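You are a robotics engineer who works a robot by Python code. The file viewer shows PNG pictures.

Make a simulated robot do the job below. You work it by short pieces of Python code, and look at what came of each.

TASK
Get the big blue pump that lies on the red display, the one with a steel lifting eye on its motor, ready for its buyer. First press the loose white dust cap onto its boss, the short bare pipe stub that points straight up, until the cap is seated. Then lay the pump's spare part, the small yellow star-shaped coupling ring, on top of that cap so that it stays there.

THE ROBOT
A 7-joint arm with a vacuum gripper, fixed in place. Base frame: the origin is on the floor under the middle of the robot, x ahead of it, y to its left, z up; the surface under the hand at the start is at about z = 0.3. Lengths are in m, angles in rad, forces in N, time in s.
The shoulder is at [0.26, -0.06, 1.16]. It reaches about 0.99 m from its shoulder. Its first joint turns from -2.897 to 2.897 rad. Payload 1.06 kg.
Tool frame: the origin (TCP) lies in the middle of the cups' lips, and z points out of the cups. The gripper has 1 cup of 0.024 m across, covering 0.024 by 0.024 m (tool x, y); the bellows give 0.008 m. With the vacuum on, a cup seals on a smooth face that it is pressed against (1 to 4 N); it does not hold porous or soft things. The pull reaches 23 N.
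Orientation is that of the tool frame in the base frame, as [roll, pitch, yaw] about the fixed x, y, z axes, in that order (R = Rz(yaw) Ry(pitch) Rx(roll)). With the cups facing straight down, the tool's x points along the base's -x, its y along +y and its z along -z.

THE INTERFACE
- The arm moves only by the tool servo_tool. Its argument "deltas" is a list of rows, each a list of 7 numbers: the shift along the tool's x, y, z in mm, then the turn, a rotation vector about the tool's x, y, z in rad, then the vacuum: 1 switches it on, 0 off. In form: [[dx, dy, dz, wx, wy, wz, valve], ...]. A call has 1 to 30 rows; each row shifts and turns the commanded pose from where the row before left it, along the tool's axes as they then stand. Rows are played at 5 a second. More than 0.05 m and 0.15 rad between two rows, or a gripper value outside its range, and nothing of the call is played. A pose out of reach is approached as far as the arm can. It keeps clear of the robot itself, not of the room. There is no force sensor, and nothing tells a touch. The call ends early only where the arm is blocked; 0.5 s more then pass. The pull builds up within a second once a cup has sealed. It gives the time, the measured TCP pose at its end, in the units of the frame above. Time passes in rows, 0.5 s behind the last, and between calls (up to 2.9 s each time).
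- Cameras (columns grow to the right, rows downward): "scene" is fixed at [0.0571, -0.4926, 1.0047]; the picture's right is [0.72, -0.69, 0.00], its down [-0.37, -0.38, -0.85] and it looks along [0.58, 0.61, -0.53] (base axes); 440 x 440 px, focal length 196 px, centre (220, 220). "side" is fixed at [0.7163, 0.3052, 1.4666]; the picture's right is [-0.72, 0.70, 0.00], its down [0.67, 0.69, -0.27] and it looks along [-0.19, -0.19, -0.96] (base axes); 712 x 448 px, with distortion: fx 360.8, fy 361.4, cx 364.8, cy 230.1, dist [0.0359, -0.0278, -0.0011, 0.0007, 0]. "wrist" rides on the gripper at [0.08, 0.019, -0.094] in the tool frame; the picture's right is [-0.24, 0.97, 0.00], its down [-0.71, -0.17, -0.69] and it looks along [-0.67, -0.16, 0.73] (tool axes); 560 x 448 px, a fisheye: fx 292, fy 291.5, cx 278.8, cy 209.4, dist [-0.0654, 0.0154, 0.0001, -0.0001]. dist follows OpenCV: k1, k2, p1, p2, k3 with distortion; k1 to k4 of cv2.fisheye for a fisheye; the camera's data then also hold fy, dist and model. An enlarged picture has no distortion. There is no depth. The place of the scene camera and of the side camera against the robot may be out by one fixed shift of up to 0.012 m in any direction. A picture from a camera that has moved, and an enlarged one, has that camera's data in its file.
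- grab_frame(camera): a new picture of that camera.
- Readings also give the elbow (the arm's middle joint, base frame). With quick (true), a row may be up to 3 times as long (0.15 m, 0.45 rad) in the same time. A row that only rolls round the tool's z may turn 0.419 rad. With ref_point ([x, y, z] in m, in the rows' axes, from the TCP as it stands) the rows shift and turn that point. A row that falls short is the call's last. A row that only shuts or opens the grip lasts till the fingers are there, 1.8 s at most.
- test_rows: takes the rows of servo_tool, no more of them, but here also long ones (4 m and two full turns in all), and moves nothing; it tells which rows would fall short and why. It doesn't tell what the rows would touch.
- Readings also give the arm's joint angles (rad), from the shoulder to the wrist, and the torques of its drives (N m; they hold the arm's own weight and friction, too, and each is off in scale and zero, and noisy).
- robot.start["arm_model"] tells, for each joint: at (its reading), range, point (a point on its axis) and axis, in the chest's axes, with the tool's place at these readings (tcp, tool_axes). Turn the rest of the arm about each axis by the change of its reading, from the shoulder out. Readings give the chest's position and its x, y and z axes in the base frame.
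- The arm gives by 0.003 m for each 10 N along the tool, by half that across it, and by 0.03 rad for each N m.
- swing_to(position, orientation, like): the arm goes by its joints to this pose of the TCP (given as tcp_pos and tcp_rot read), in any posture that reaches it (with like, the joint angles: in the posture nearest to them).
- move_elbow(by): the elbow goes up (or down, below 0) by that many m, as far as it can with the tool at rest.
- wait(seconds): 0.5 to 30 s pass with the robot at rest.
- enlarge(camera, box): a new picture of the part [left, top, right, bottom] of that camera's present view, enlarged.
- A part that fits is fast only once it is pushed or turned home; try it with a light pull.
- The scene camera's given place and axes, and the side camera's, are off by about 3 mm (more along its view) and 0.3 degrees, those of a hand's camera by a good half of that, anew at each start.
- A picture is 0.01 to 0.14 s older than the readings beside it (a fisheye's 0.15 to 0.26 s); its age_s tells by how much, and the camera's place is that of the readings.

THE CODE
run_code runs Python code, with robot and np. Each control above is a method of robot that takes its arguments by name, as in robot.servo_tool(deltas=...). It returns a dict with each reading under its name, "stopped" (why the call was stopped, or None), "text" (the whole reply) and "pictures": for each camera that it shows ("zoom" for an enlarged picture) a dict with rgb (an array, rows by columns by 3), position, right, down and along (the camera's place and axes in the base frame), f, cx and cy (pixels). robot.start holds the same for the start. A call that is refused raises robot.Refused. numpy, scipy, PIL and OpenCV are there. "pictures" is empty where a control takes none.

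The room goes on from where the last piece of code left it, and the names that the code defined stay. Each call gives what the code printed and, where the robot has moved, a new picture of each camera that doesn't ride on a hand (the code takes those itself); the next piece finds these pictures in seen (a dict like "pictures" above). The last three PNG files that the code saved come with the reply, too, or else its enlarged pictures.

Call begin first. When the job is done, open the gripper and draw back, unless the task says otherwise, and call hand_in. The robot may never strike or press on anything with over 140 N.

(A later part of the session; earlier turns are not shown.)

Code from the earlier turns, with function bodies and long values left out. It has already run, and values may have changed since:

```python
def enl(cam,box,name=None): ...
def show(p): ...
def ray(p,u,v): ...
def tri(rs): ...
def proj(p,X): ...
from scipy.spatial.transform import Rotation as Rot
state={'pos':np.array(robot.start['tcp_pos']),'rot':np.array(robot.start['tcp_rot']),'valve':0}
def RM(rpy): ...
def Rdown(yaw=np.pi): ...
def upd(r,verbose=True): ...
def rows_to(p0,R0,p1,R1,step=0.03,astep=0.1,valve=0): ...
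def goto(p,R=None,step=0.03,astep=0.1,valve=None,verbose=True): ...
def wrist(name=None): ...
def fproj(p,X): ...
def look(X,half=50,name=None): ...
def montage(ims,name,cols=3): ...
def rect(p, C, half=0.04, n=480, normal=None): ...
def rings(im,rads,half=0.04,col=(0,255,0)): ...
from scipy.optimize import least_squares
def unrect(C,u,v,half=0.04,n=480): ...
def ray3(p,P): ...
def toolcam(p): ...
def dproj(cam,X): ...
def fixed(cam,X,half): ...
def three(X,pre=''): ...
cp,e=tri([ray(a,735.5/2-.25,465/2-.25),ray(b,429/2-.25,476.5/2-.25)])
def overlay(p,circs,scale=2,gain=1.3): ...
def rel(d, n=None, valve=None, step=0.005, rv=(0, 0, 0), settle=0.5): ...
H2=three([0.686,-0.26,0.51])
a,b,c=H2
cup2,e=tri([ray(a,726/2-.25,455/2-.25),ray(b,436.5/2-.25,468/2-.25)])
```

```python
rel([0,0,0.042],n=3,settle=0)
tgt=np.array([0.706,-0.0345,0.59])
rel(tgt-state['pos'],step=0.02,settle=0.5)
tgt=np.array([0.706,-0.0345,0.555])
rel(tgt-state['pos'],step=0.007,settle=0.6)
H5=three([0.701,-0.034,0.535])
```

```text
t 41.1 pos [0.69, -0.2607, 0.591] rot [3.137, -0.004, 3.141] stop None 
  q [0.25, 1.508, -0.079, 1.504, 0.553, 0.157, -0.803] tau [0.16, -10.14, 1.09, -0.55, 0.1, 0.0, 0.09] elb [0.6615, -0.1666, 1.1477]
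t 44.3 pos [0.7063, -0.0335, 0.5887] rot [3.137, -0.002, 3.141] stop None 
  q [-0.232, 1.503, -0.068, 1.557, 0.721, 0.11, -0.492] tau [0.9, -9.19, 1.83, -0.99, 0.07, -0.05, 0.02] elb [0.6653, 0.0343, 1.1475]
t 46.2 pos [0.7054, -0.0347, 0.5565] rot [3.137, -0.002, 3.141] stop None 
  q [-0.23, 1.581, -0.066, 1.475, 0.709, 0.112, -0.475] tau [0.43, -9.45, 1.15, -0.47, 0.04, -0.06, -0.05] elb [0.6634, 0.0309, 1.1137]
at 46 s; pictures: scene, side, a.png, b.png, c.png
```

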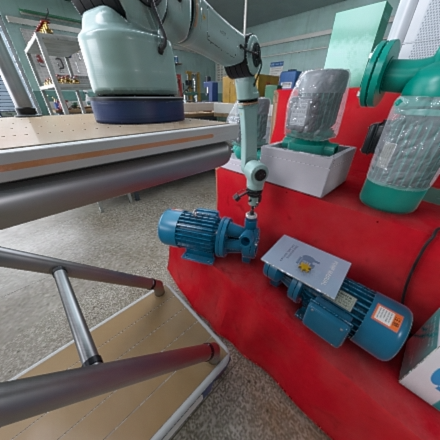

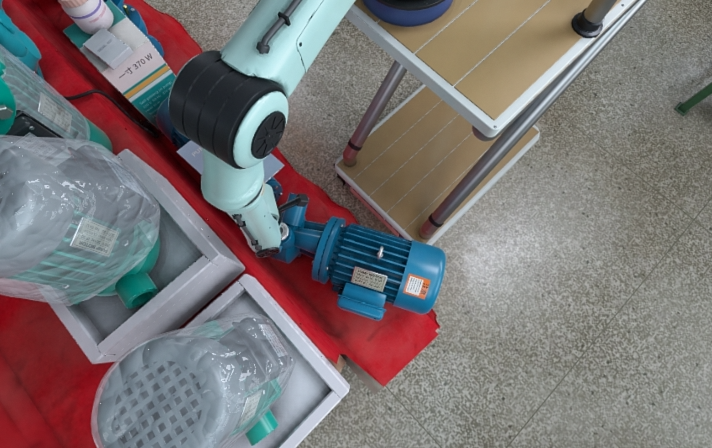

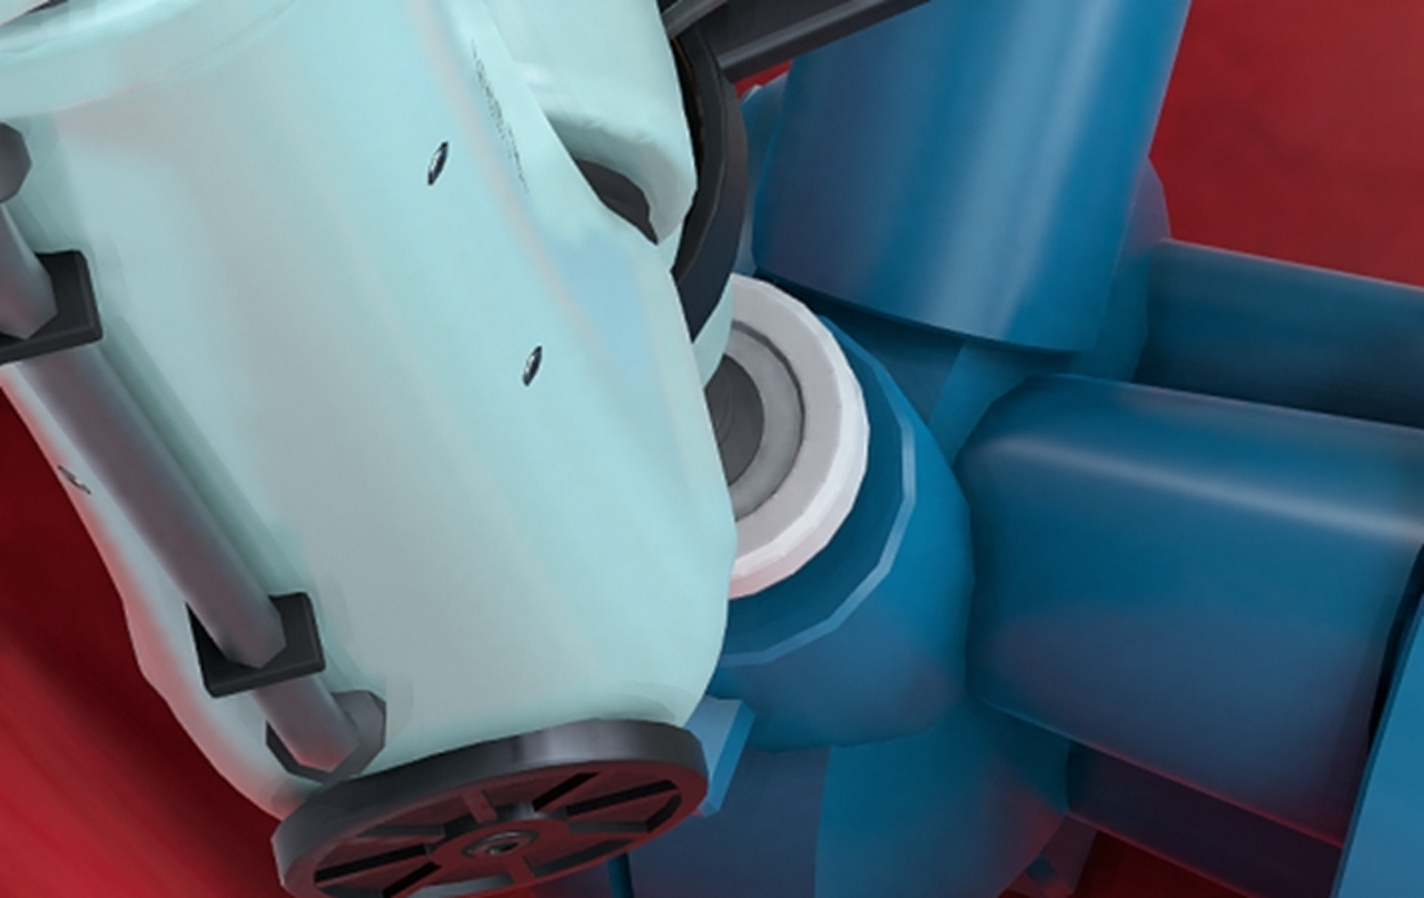

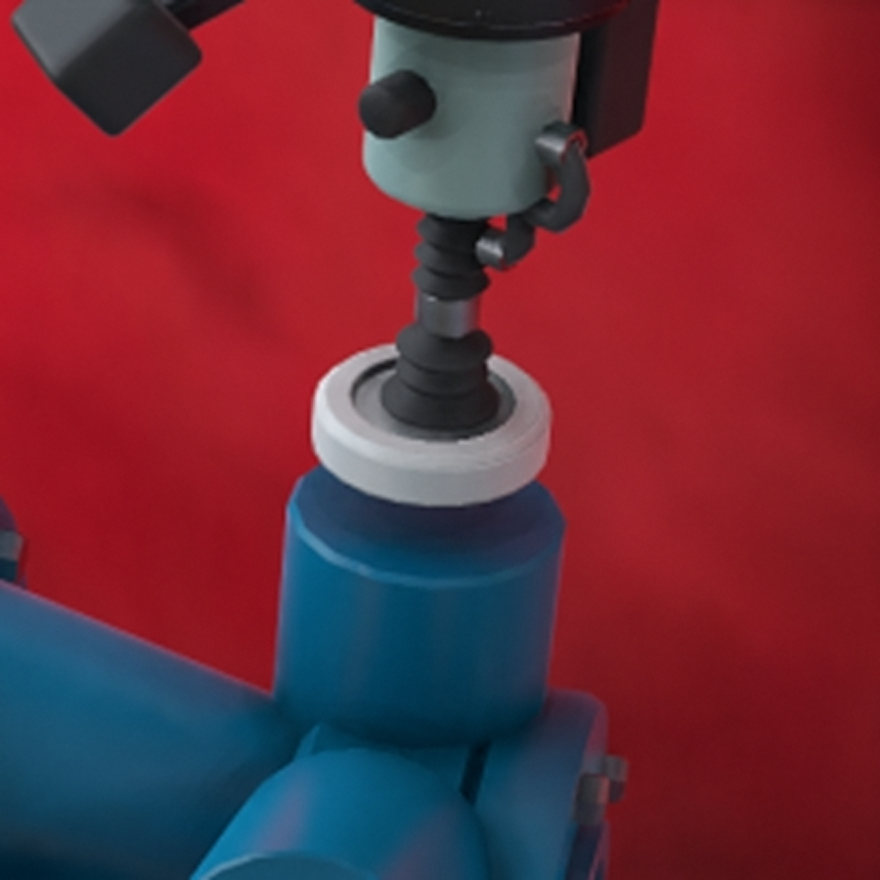

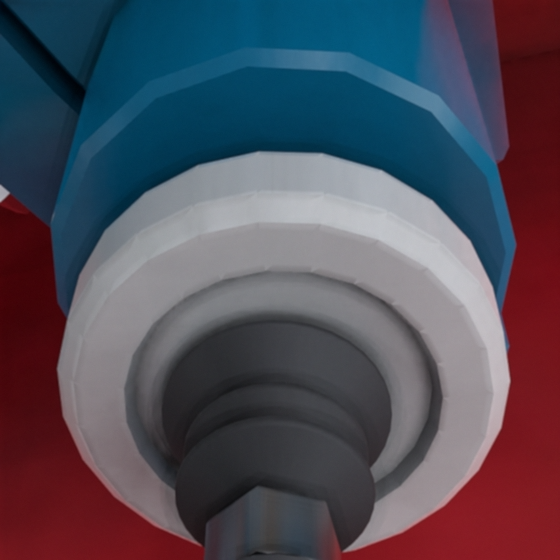

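```python
rel([0,0,-0.012],n=4,settle=0.6)
H6=three([0.701,-0.034,0.53])
```

```text
t 48.0 pos [0.7051, -0.0352, 0.5437] rot [3.137, -0.002, 3.141] stop None 
  q [-0.232, 1.614, -0.068, 1.442, 0.705, 0.113, -0.466] tau [0.94, -9.51, 1.26, -0.88, 0.06, -0.08, -0.02] elb [0.6615, 0.0305, 1.1047]
at 48 s; pictures: scene, side, a.png, b.png, c.png
```

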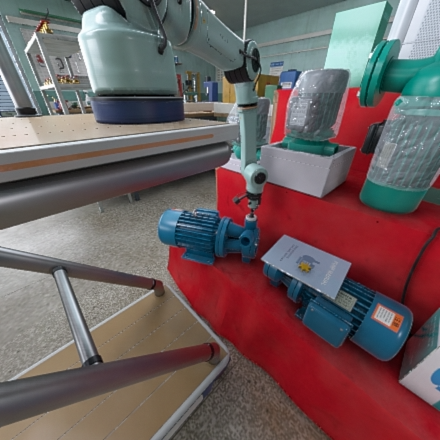

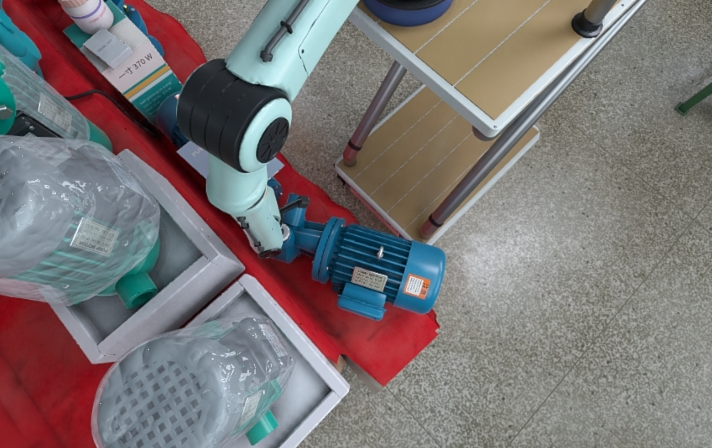

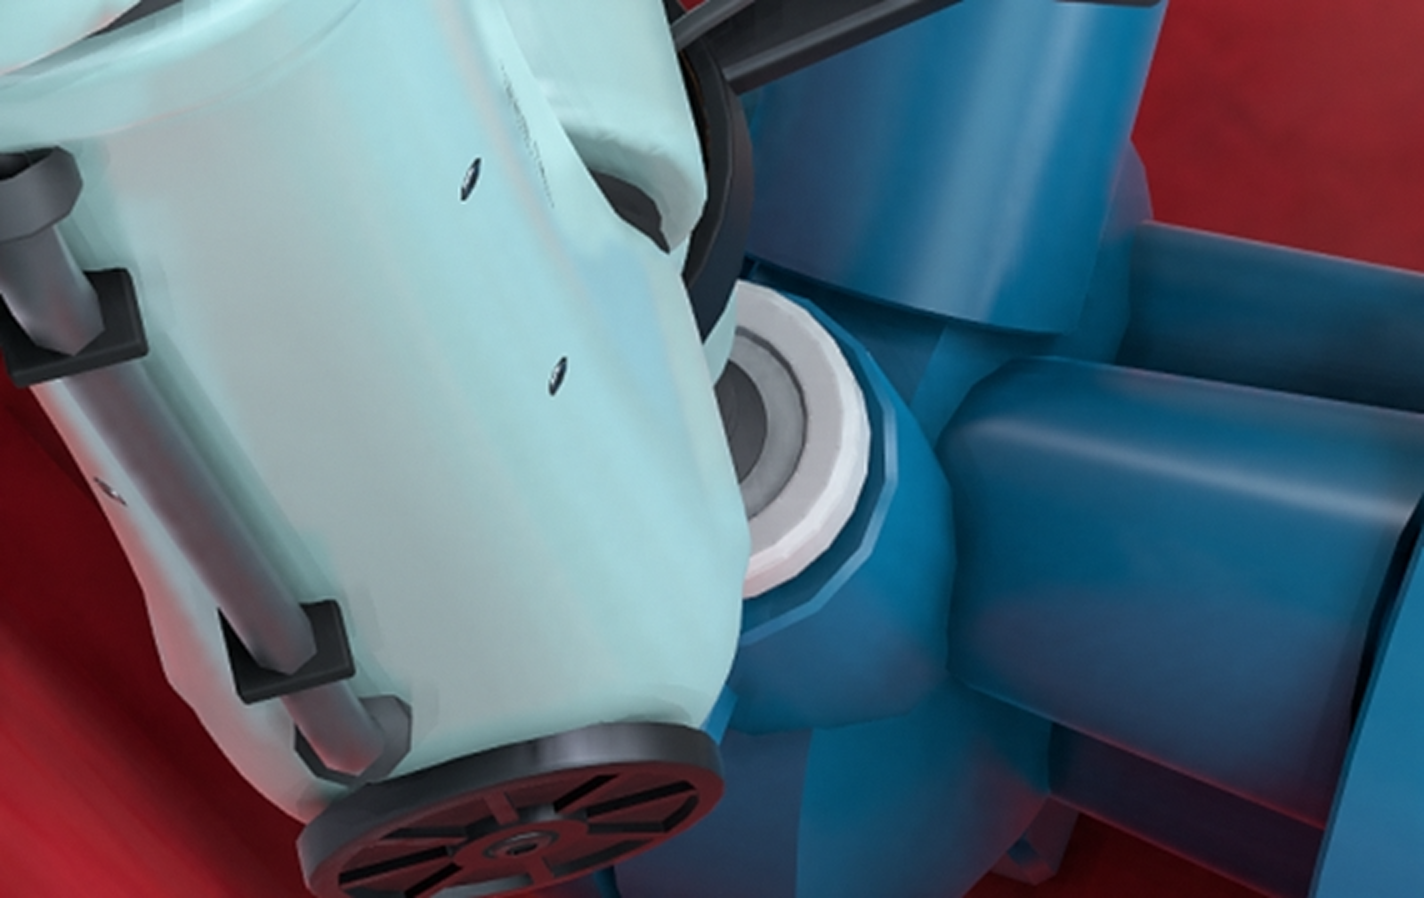

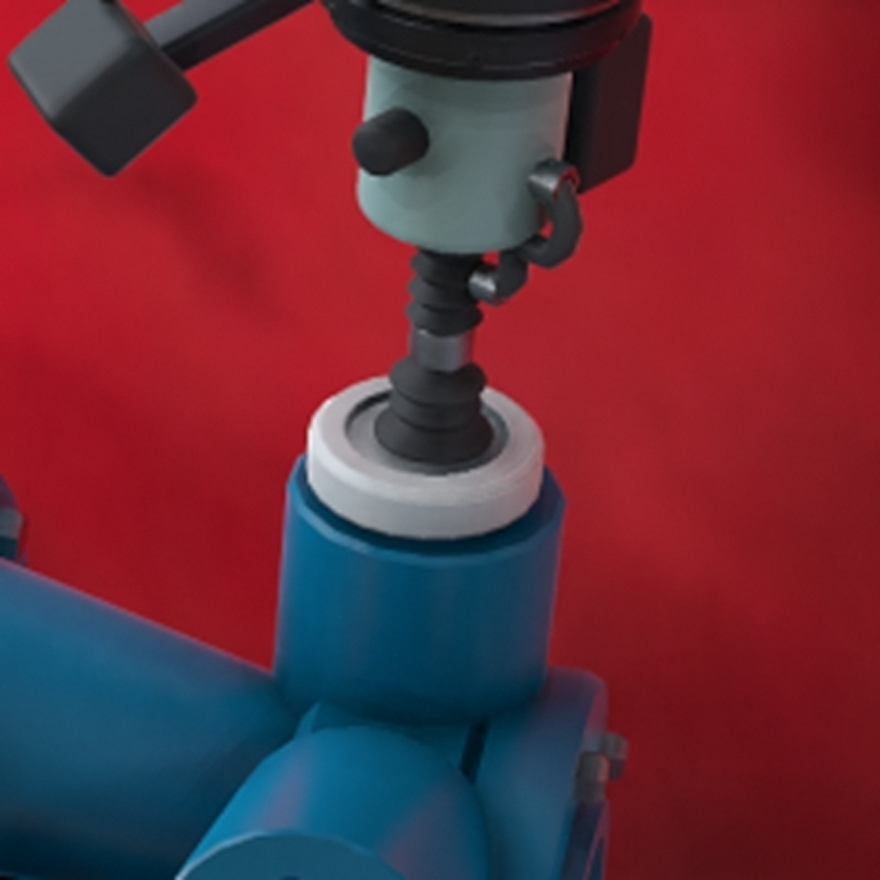

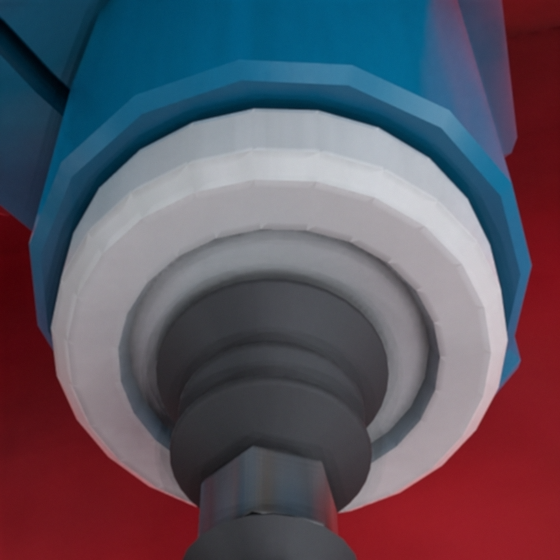

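```python
def onplane(p,uv,z,s=1):
    o,d=ray(p,(uv[0]+.5)/s-.5,(uv[1]+.5)/s-.5); return o+d*(z-o[2])/d[2]
def cfit(p,pts,z,s=1,r=None):
    P=np.array([onplane(p,q,z,s)[:2] for q in pts])
    f=(lambda x: np.linalg.norm(P-x[:2],axis=1)-(x[2] if r is None else r))
    x0=np.array([0.703,-0.034,0.025]) if abs(P[:,1].mean()+0.034)<0.05 else np.r_[P.mean(0),0.02]
    o=least_squares(f,x0); return o.x,np.abs(o.fun).max()
a,b,c=H6
obs={'wrist':(c,1,[(243,81),(345,85),(434,126),(493,192),(517,268),(145,115),(70,177),(42,255)],[(255,108),(318,111),(377,128),(428,158),(468,199),(193,120),(138,149),(96,190),(69,240)]),
'scene':(b,2,[(295,497),(315,525),(360,545),(420,555),(480,551),(530,534),(556,510)],[(307,480),(330,510),(370,531),(420,540),(470,536),(515,520),(540,493)]),
'side':(a,2,[(881,405),(885,477),(860,540),(812,598),(745,632),(850,350)],[(870,432),(866,480),(850,520),(824,555),(790,580),(750,597)])}
A=[];B=[]
for k,(p,s,pb,pc) in obs.items():
    xb,eb=cfit(p,pb,0.524,s,r=None); xc,ec=cfit(p,pc,0.524,s,r=None)
    print(k,'free',xb,eb,xc,ec)
    xb,eb=cfit(p,pb,0.524,s,r=0.028); xc,ec=cfit(p,pc,0.524,s,r=0.0252)
    d=xc[:2]-xb[:2]; v=np.r_[xb[:2],0.524]-p['position']; g=v[:2]/-v[2]
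    print(k,'diff',d*1000,'gap dir',g)
    A+= [[1,0,g[0]],[0,1,g[1]]]; B+=list(d)
x=np.linalg.lstsq(np.array(A),np.array(B),rcond=None)[0]; print('dx,dy,gap mm',x*1000, (np.array(A)@x-B)*1000)
montage([rings(rect(c,[0.7055,-0.0345,0.537],half=0.035),[0.0175,0.0225],half=0.035),rings(rect(b,[0.699,-0.0335,0.539],half=0.035),[0.0175,0.0225],half=0.035)],'a.png',cols=2)
```

```text
wrist free [ 0.7059 -0.0356  0.0278] 0.0002064396667785344 [ 0.7064 -0.0358  0.0252] 0.00016412112511529978
wrist diff [ 0.2042 -0.1658] gap dir [ 0.71  -0.162]
scene free [ 0.6969 -0.0308  0.0284] 0.0008053314305895218 [ 0.6988 -0.0294  0.0245] 0.0004698722196162762
scene diff [2.9544 2.2803] gap dir [1.3301 0.96  ]
side free [ 0.7025 -0.0367  0.0276] 0.00028572107339374514 [ 0.7002 -0.0361  0.0231] 9.11513714974381e-05
side diff [-2.0153 -1.2029] gap dir [-0.0144 -0.3632]
dx,dy,gap mm [-1.6747 -0.1374  3.0444] [ 0.2827 -0.4646 -0.5796  0.5048  0.2969 -0.0403]
at 48 s; pictures: a.png
```

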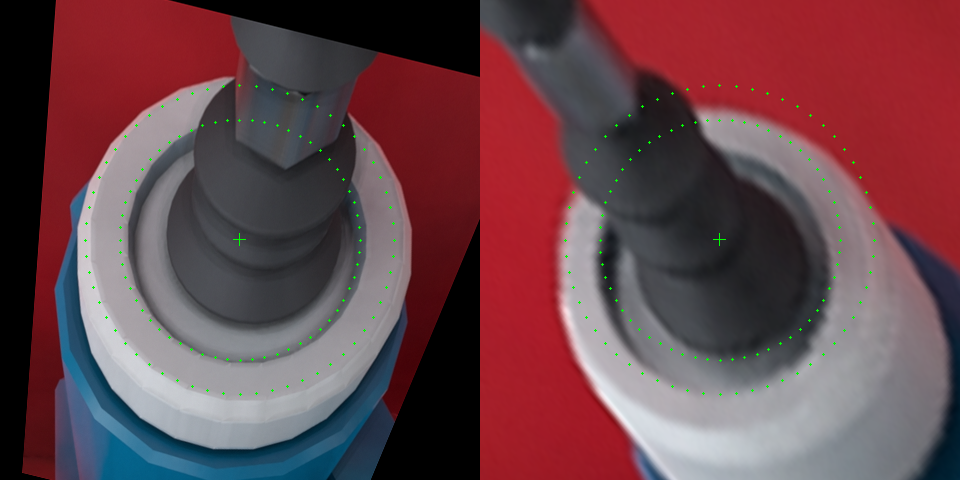

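```python
rel([0.0013,0,0],n=1,settle=0.5)
rel([0,0,-0.0035],n=3,settle=0.6)
H7=three([0.701,-0.034,0.53])
```

```text
t 49.2 pos [0.7072, -0.0358, 0.5415] rot [3.137, -0.002, 3.141] stop None 
  q [-0.234, 1.614, -0.072, 1.436, 0.703, 0.119, -0.463] tau [0.95, -8.96, 1.15, -0.51, 0.04, -0.14, -0.06] elb [0.6603, 0.0329, 1.1036]
t 50.8 pos [0.7068, -0.0355, 0.5388] rot [3.138, -0.006, 3.141] stop None 
  q [-0.239, 1.623, -0.077, 1.424, 0.702, 0.127, -0.456] tau [1.0, -8.78, 2.22, -0.05, 0.16, -0.02, 0.0] elb [0.6606, 0.0348, 1.1005]
at 51 s; pictures: scene, side, a.png, b.png, c.png
```

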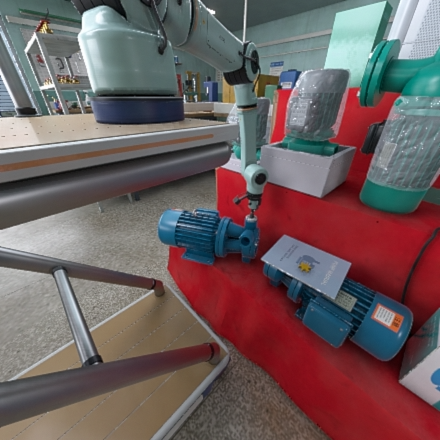

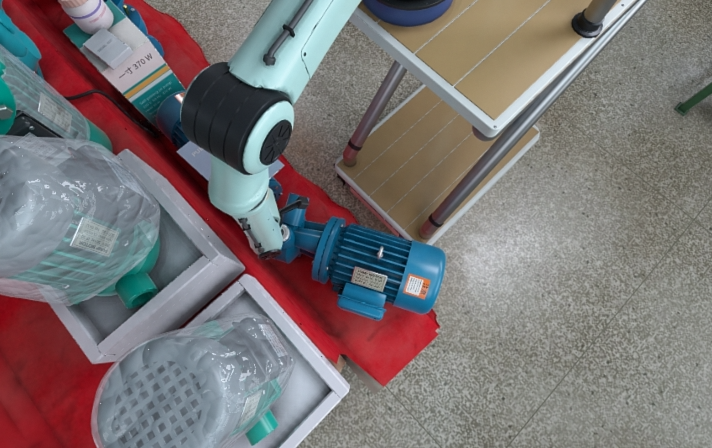

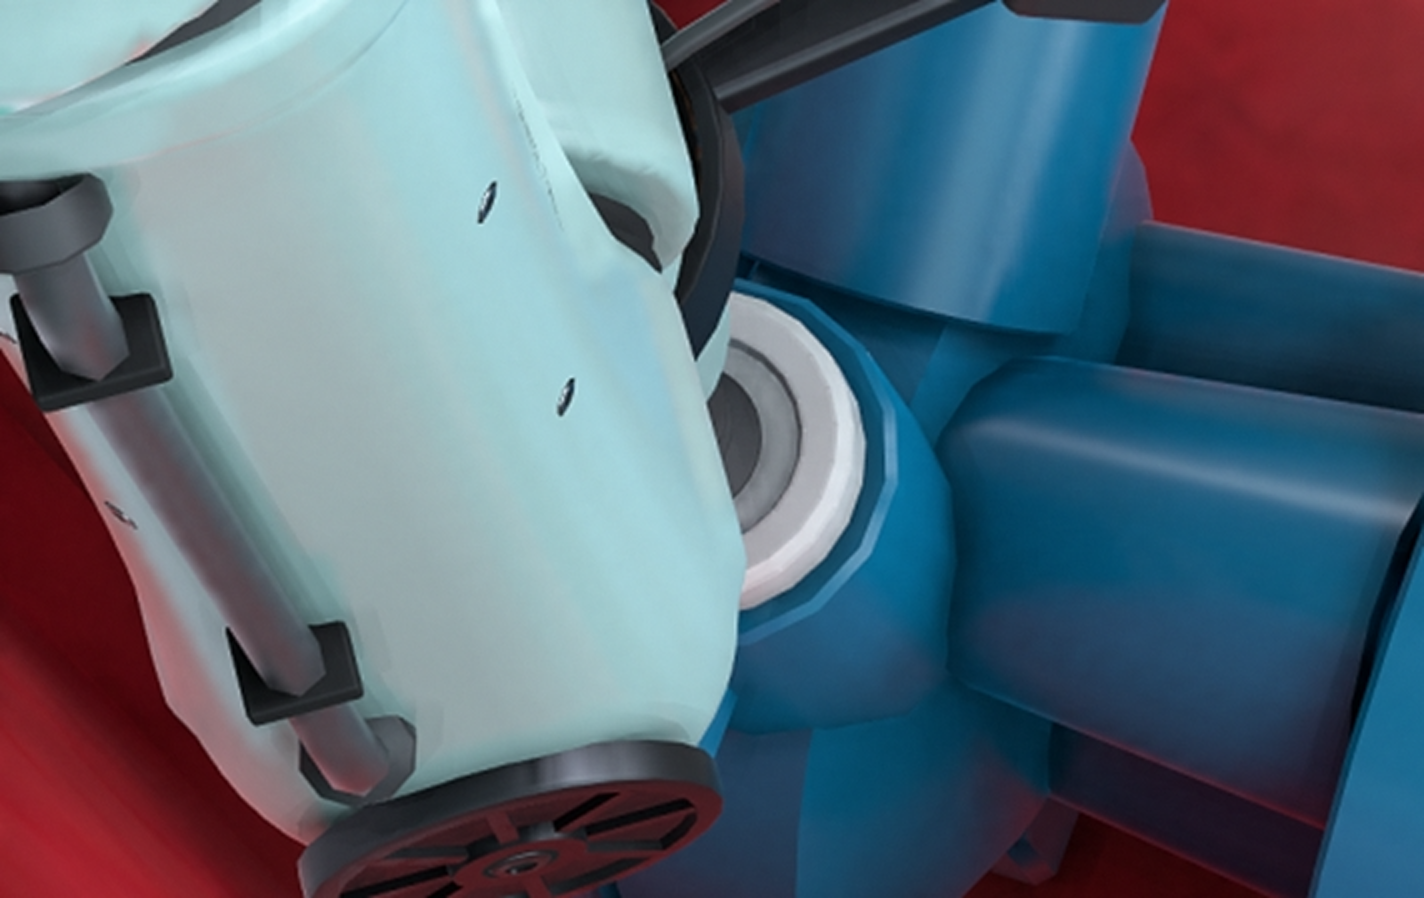

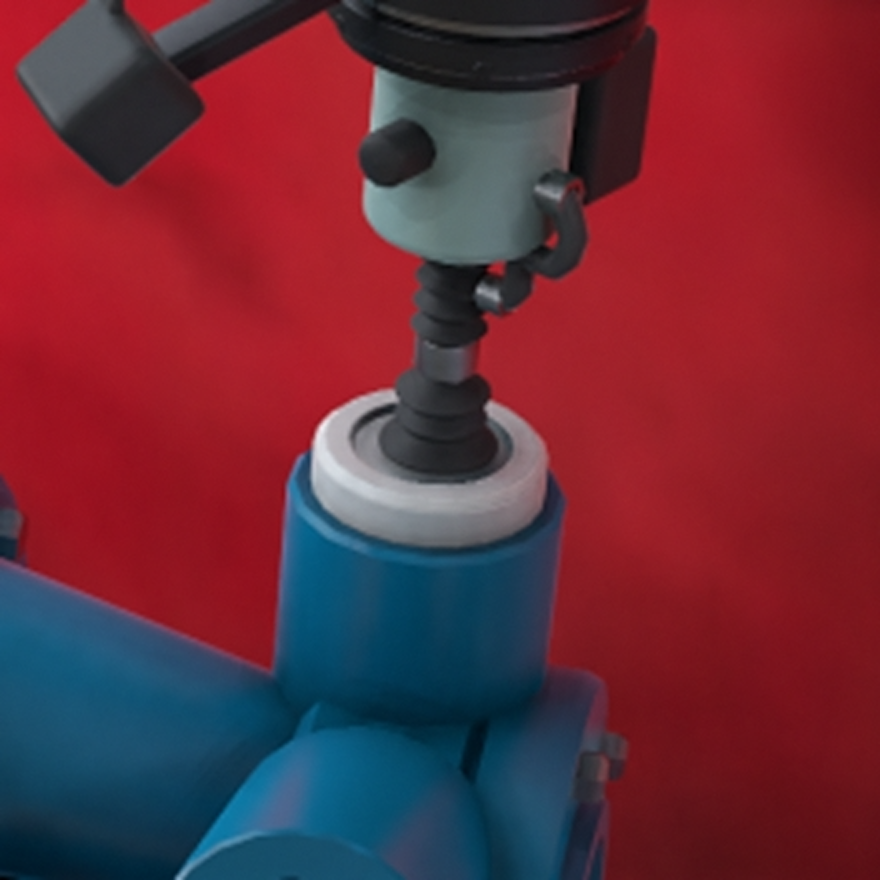

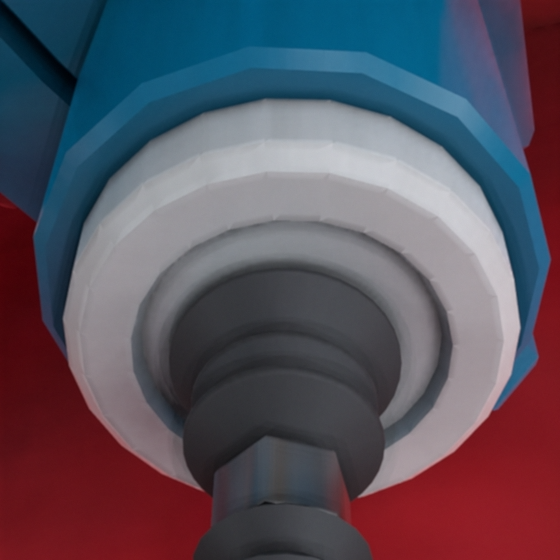

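```python
ims=[fixed('scene',[0.701,-0.034,0.535],14)['rgb']]
for i in range(5):
    rel([0,0,-0.003],n=2,settle=0.5)
    ims.append(fixed('scene',[0.701,-0.034,0.535],14)['rgb'])
montage(ims,'a.png')
_=look([0.701,-0.034,0.53],75,'b.png')
```

```text
t 52.0 pos [0.7071, -0.035, 0.5393] rot [3.138, -0.005, -3.141] stop None 
  q [-0.239, 1.627, -0.077, 1.422, 0.702, 0.126, -0.456] tau [-0.14, -7.55, 3.35, -1.64, 0.18, 0.0, 0.04] elb [0.6616, 0.0364, 1.0993]
t 53.1 pos [0.7069, -0.0353, 0.5363] rot [3.138, -0.003, -3.14] stop None 
  q [-0.239, 1.63, -0.077, 1.417, 0.7, 0.126, -0.454] tau [0.43, -5.75, 3.33, -1.06, 0.19, 0.04, 0.06] elb [0.6598, 0.0313, 1.0909]
t 54.1 pos [0.707, -0.0358, 0.5363] rot [3.138, -0.003, -3.14] stop None 
  q [-0.239, 1.634, -0.077, 1.412, 0.7, 0.127, -0.452] tau [0.05, -4.78, 3.38, -1.37, 0.2, -0.07, 0.12] elb [0.6599, 0.031, 1.0937]
t 55.5 pos [0.7085, -0.0346, 0.533] rot [3.138, -0.003, -3.14] stop None 
  q [-0.239, 1.641, -0.077, 1.405, 0.698, 0.127, -0.45] tau [0.4, -4.17, 4.09, -1.03, 0.24, -0.14, -0.11] elb [0.6582, 0.0322, 1.0913]
t 56.4 pos [0.7073, -0.0345, 0.5308] rot [3.138, -0.003, -3.14] stop None 
  q [-0.239, 1.644, -0.077, 1.401, 0.698, 0.127, -0.449] tau [-0.52, -4.22, 4.13, -2.11, 0.18, -0.3, 0.02] elb [0.6587, 0.0332, 1.0914]
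at 56 s; pictures: scene, side, a.png, b.png
```

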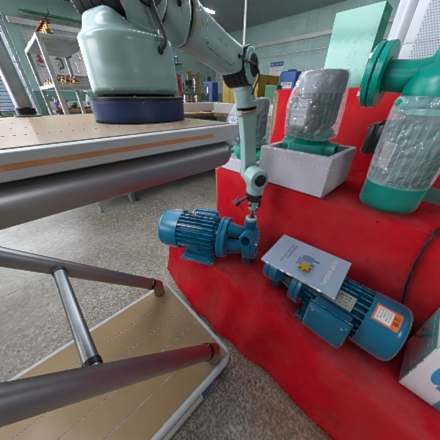

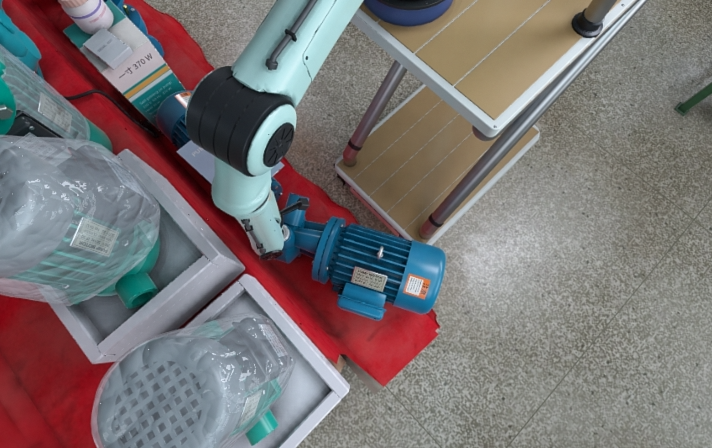

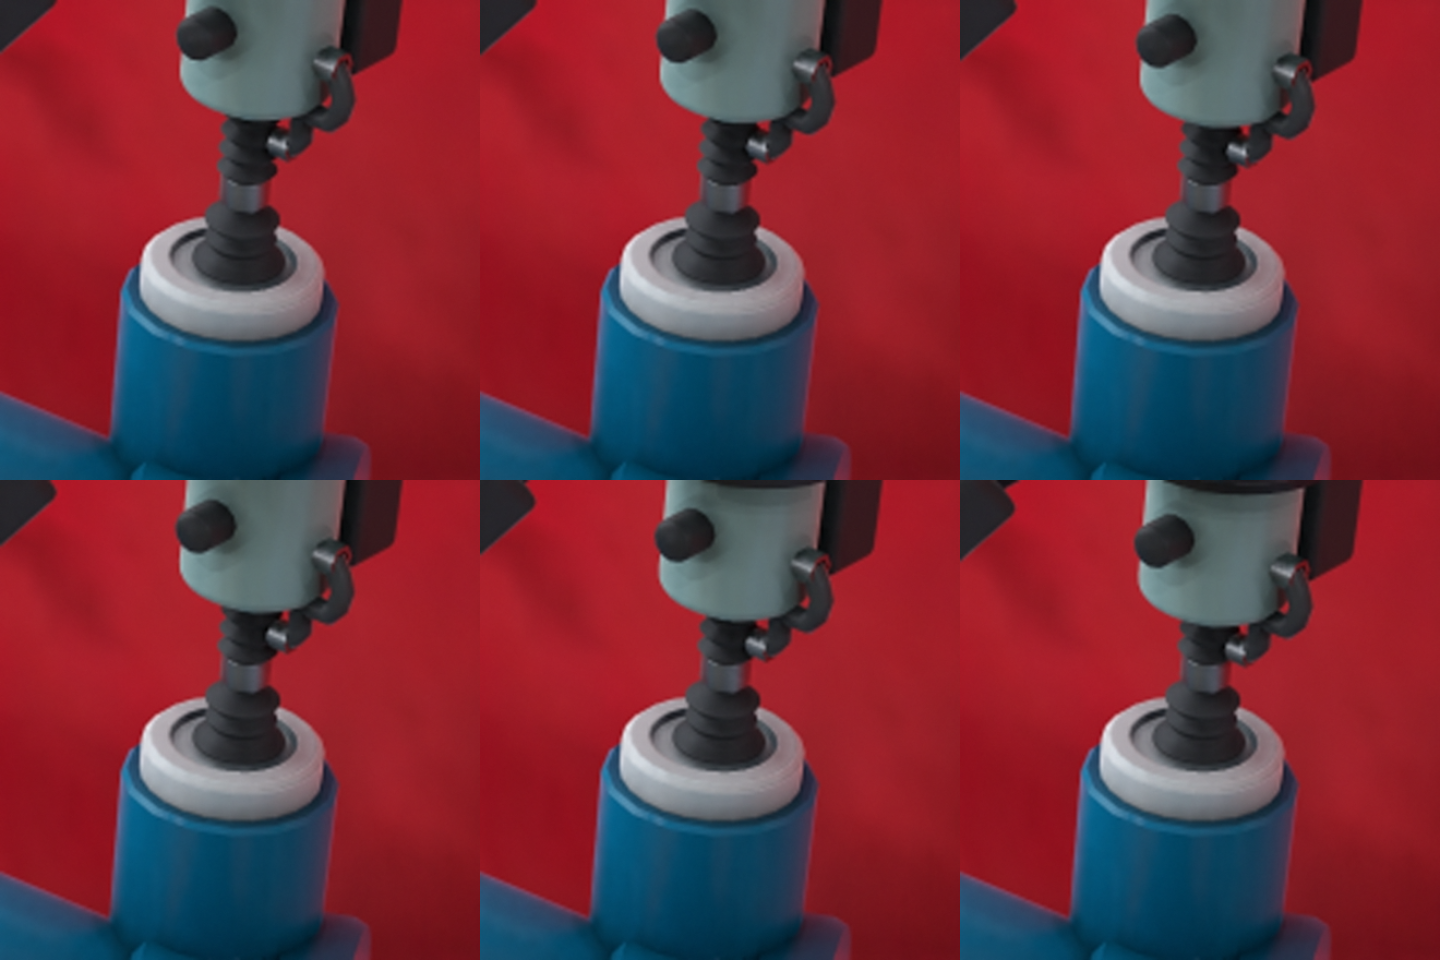

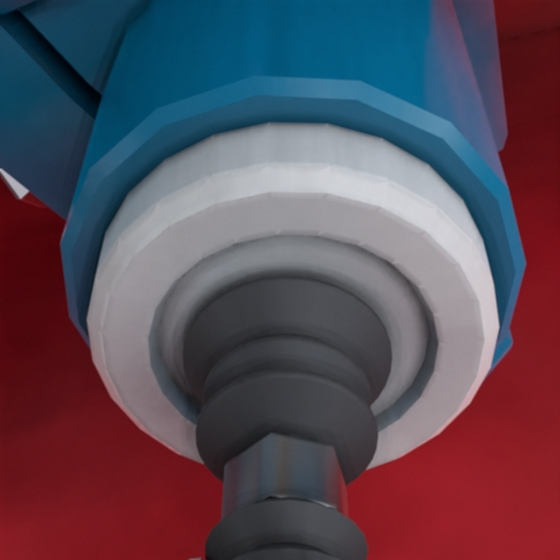

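```python
ims=[fixed('scene',[0.701,-0.034,0.535],14)['rgb']]
for i in range(3):
    r=rel([0,0,-0.003],n=2,settle=0.6)
    ims.append(fixed('scene',[0.701,-0.034,0.535],14)['rgb'])
    if r['stopped']: break
montage(ims,'a.png',cols=2)
_=look([0.701,-0.034,0.53],75,'b.png')
```

```text
t 57.6 pos [0.7074, -0.0345, 0.5305] rot [3.138, -0.004, -3.141] stop None 
  q [-0.239, 1.646, -0.077, 1.4, 0.696, 0.126, -0.45] tau [-0.24, -2.39, 4.85, -1.66, 0.19, -0.51, 0.0] elb [0.6587, 0.0332, 1.0914]
t 58.7 pos [0.7075, -0.0345, 0.5303] rot [3.138, -0.002, -3.141] stop None 
  q [-0.239, 1.646, -0.075, 1.398, 0.696, 0.124, -0.45] tau [-0.25, -1.42, 5.2, -2.52, 0.18, -0.64, 0.1] elb [0.6555, 0.0352, 1.0896]
t 59.8 pos [0.708, -0.035, 0.5309] rot [3.137, 0.001, -3.14] stop None 
  q [-0.237, 1.648, -0.075, 1.398, 0.696, 0.122, -0.45] tau [-0.17, 0.86, 6.26, -2.67, 0.23, -0.88, -0.05] elb [0.6555, 0.0352, 1.0896]
at 60 s; pictures: scene, side, a.png, b.png
```

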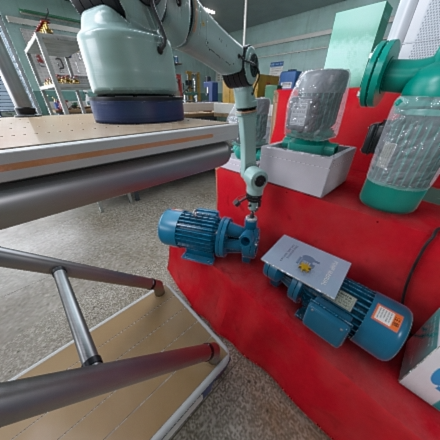

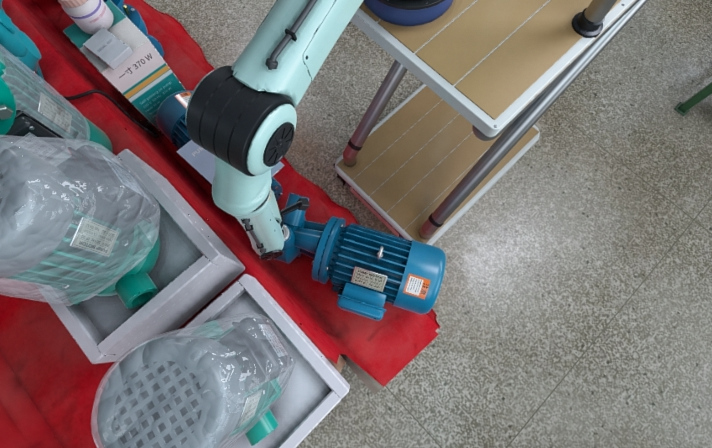

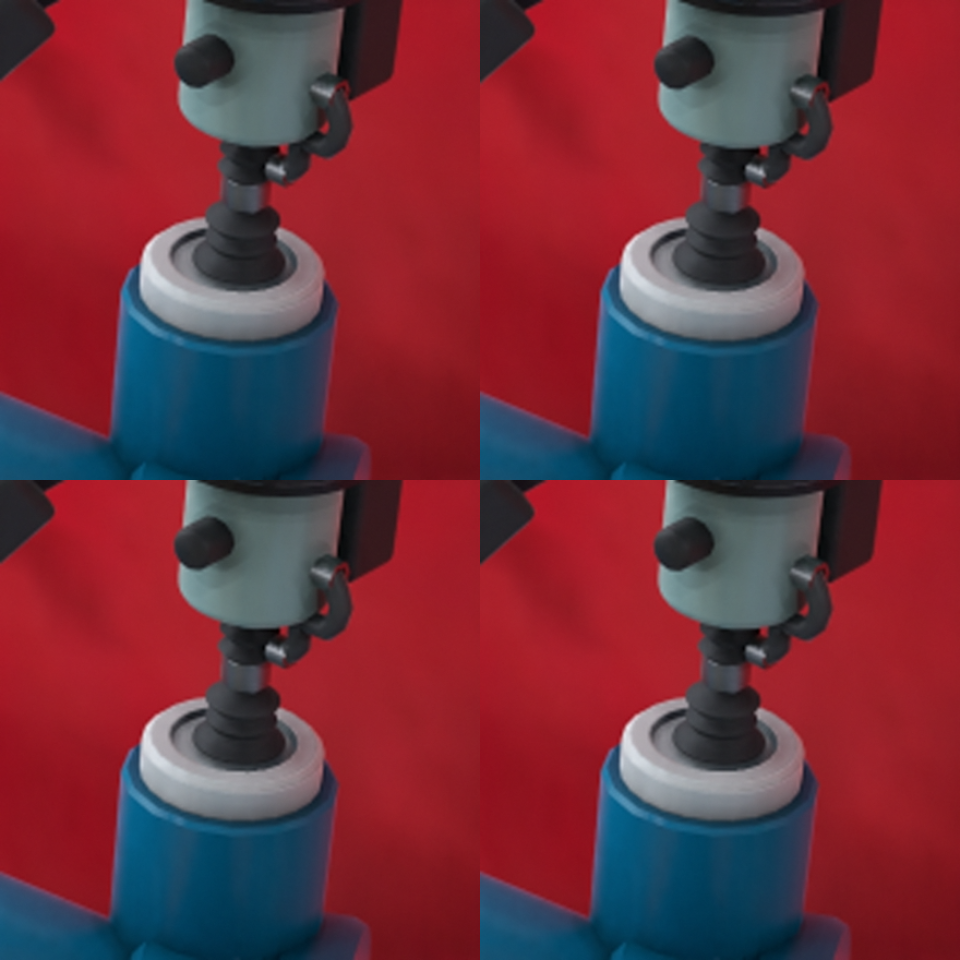

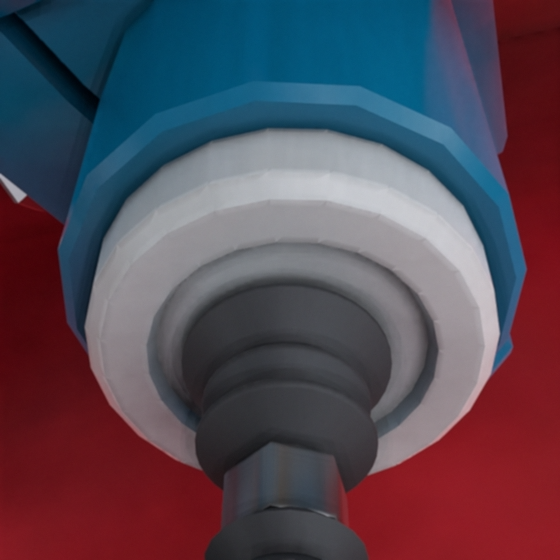

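```python
robot.wait(seconds=1.0)
r=rel([0,0,0.0235],n=8,settle=0.6)
ims=[fixed('scene',[0.701,-0.034,0.535],14)['rgb']]
ws=[look([0.701,-0.034,0.53],75)['rgb']]
for i in range(2):
    r=rel([0,0,0.002],n=2,settle=0.6)
    ims.append(fixed('scene',[0.701,-0.034,0.535],14)['rgb'])
    ws.append(look([0.701,-0.034,0.53],75)['rgb'])
montage(ims+ws,'a.png',cols=3)
```

```text
t 63.3 pos [0.7079, -0.0354, 0.5362] rot [3.135, -0.002, -3.139] stop None 
  q [-0.236, 1.632, -0.072, 1.417, 0.693, 0.119, -0.452] tau [0.36, -10.45, 2.38, 1.37, 0.29, 0.71, -0.08] elb [0.6598, 0.0303, 1.0946]
t 64.4 pos [0.7076, -0.0353, 0.5377] rot [3.135, -0.002, -3.139] stop None 
  q [-0.234, 1.627, -0.072, 1.422, 0.693, 0.119, -0.452] tau [0.78, -10.2, 1.83, 2.3, 0.17, 0.75, -0.02] elb [0.6581, 0.0318, 1.0956]
t 65.7 pos [0.7081, -0.0349, 0.5403] rot [3.135, -0.002, -3.139] stop None 
  q [-0.234, 1.621, -0.07, 1.429, 0.693, 0.117, -0.454] tau [0.41, -11.09, 1.98, 1.77, 0.27, 0.75, 0.0] elb [0.6612, 0.0343, 1.099]
at 66 s; pictures: scene, side, a.png
```

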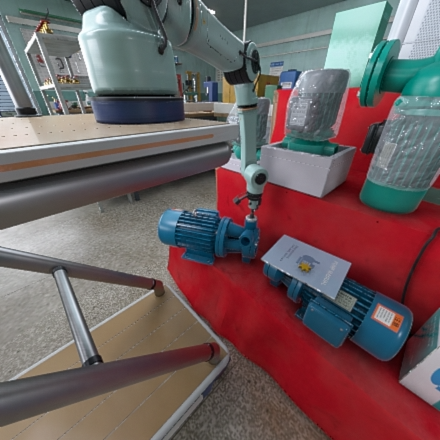

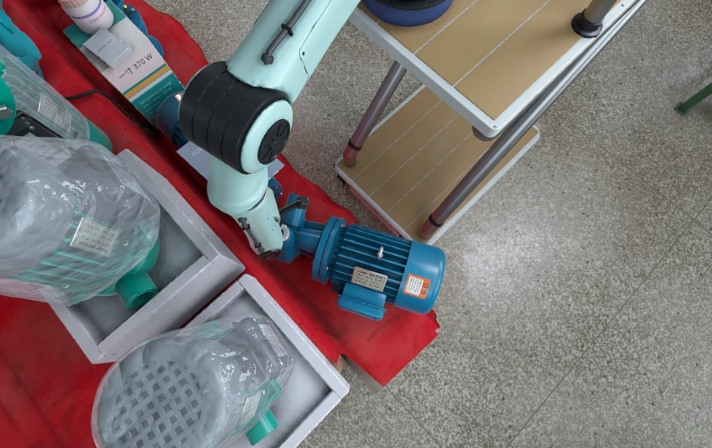

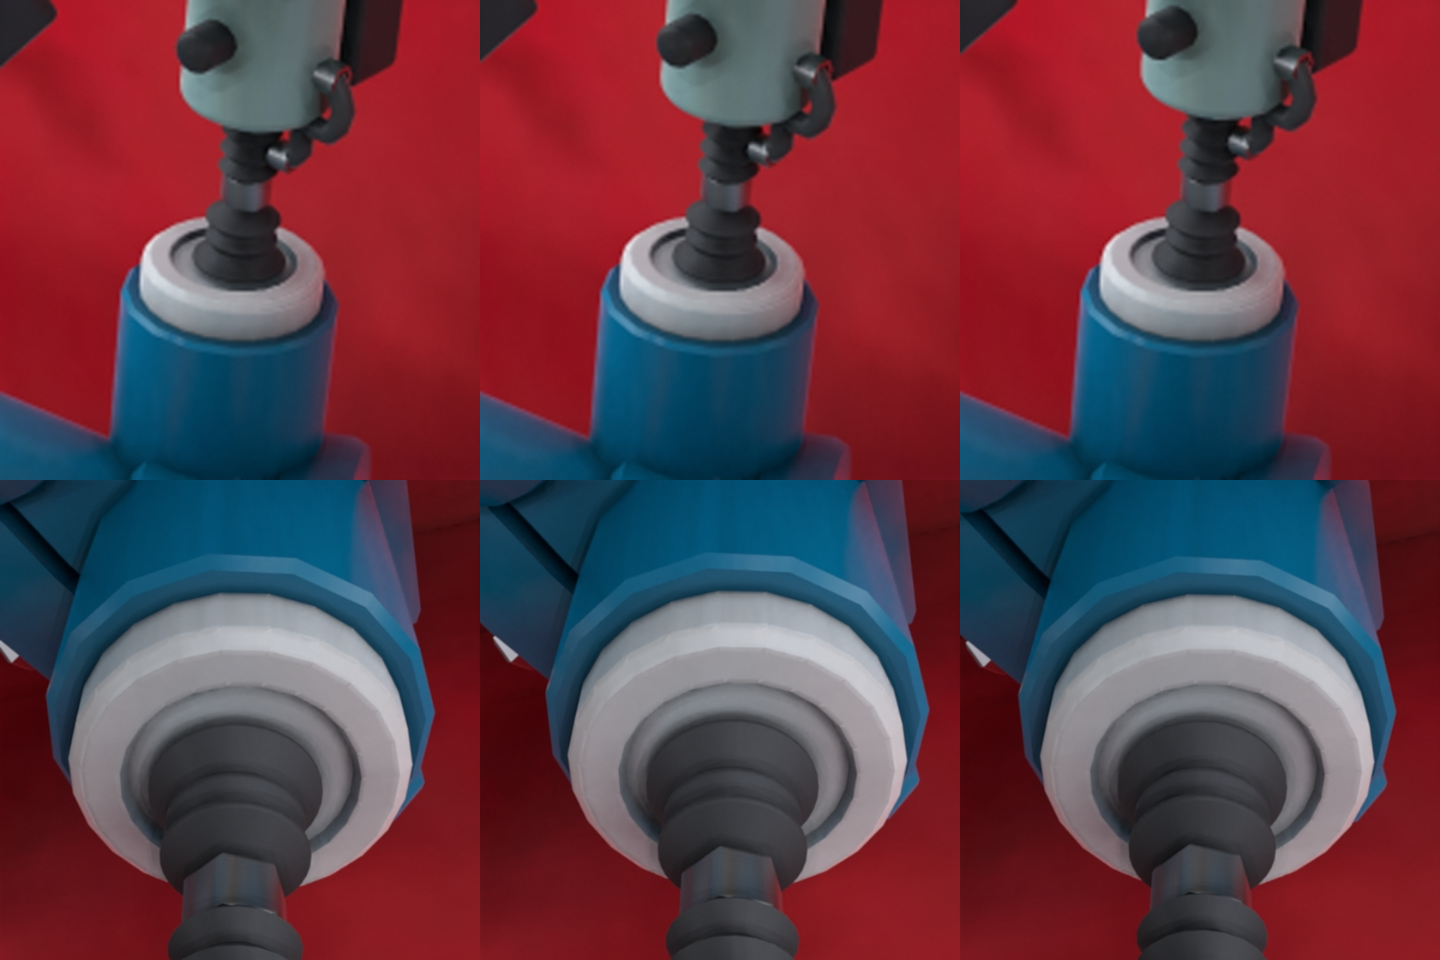

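```python
ims=ims[-1:];ws=ws[-1:]
for i in range(2):
    r=rel([0,0,0.002],n=2,settle=0.6)
    ims.append(fixed('scene',[0.701,-0.034,0.535],14)['rgb'])
    ws.append(look([0.701,-0.034,0.53],75)['rgb'])
montage(ims+ws,'a.png',cols=3)
```

```text
t 66.7 pos [0.707, -0.0354, 0.5395] rot [3.135, -0.002, -3.139] stop None 
  q [-0.234, 1.618, -0.07, 1.433, 0.693, 0.117, -0.454] tau [0.28, -10.78, 2.4, 1.5, 0.22, 0.81, 0.05] elb [0.6611, 0.0338, 1.0984]
t 67.8 pos [0.707, -0.0354, 0.54] rot [3.136, -0.004, -3.139] stop None 
  q [-0.236, 1.616, -0.07, 1.435, 0.693, 0.117, -0.452] tau [-0.56, -11.94, 2.24, 0.87, 0.18, 0.77, -0.03] elb [0.6602, 0.0338, 1.1011]
at 68 s; pictures: scene, side, a.png
```

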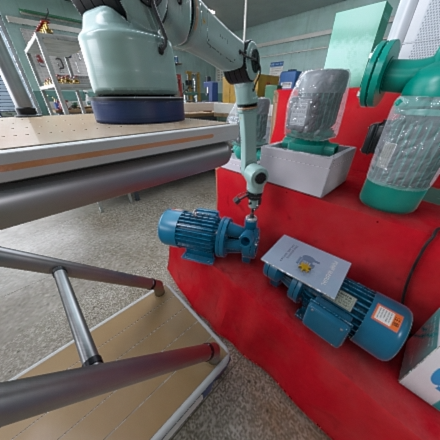

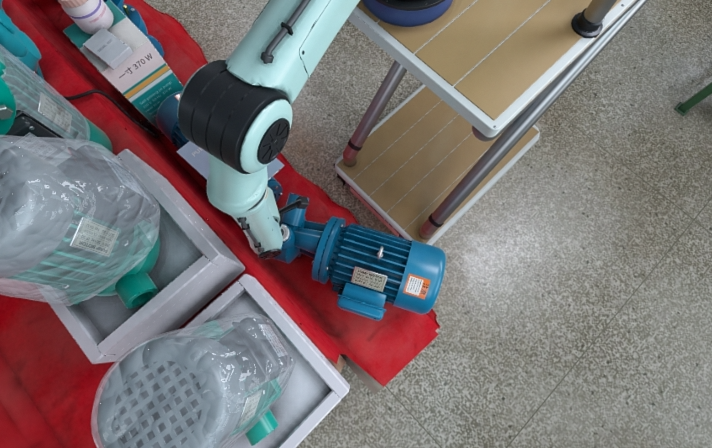

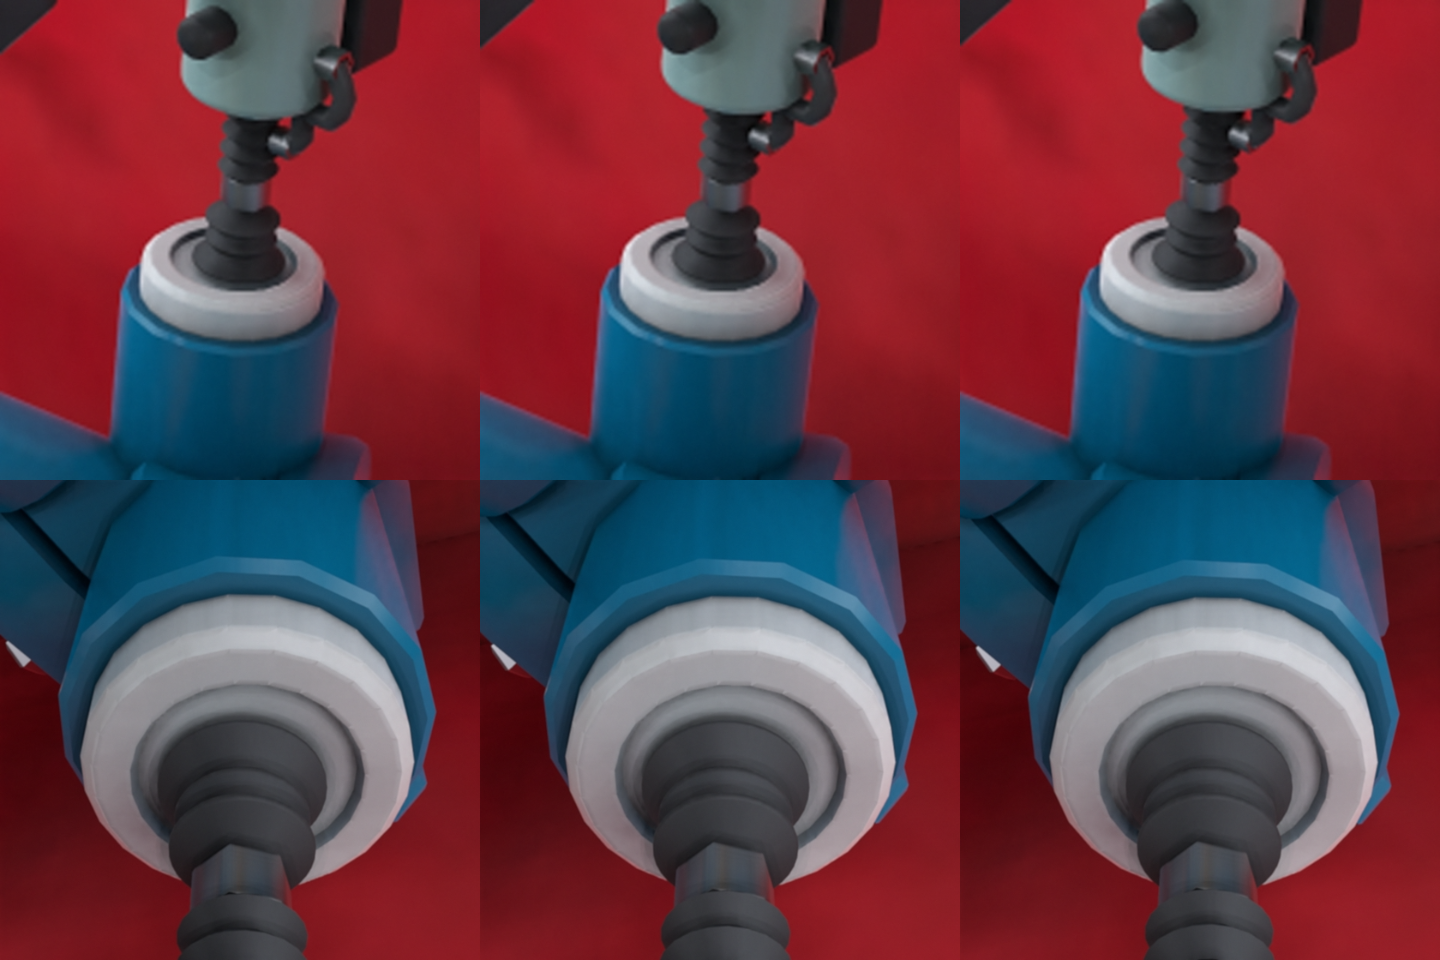

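```python
rel([0,0,-0.028],n=10,settle=0.8)
rel([0,0,0.017],n=6,settle=0)
rel([0,0,0],n=3,valve=0,settle=1.0)
rel([0,0,0.015],n=5,settle=0)
rel([0,0,0.04],n=4,settle=0.6)
H8=three([0.701,-0.034,0.535])
```

```text
t 70.8 pos [0.7074, -0.0353, 0.5305] rot [3.135, 0.0, -3.139] stop None 
  q [-0.236, 1.646, -0.072, 1.401, 0.686, 0.119, -0.443] tau [0.82, -0.72, 4.7, -1.57, 0.22, -0.39, -0.01] elb [0.6566, 0.0346, 1.0899]
t 72.4 pos [0.7078, -0.0364, 0.5335] rot [3.135, -0.004, -3.139] stop None 
  q [-0.236, 1.639, -0.07, 1.41, 0.684, 0.12, -0.442] tau [-0.71, -10.97, 3.21, 0.47, 0.25, 0.63, -0.03] elb [0.6599, 0.0316, 1.0908]
t 74.6 pos [0.707, -0.0337, 0.5365] rot [3.136, -0.004, 3.136] stop None 
  q [-0.236, 1.628, -0.07, 1.421, 0.688, 0.12, -0.438] tau [0.23, -14.44, 0.49, -1.11, 0.03, 0.12, -0.05] elb [0.6608, 0.0331, 1.0985]
t 76.0 pos [0.7087, -0.0349, 0.5497] rot [3.136, -0.004, 3.136] stop None 
  q [-0.234, 1.595, -0.068, 1.459, 0.689, 0.115, -0.443] tau [0.39, -15.52, -0.81, -0.23, -0.09, 0.09, 0.12] elb [0.6617, 0.032, 1.1093]
t 77.9 pos [0.7058, -0.0345, 0.591] rot [3.136, -0.004, 3.136] stop None 
  q [-0.23, 1.496, -0.063, 1.564, 0.689, 0.108, -0.454] tau [0.91, -15.81, -0.48, -1.04, -0.01, 0.04, 0.05] elb [0.6653, 0.0339, 1.1514]
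at 78 s; pictures: scene, side, a.png, b.png, c.png
```

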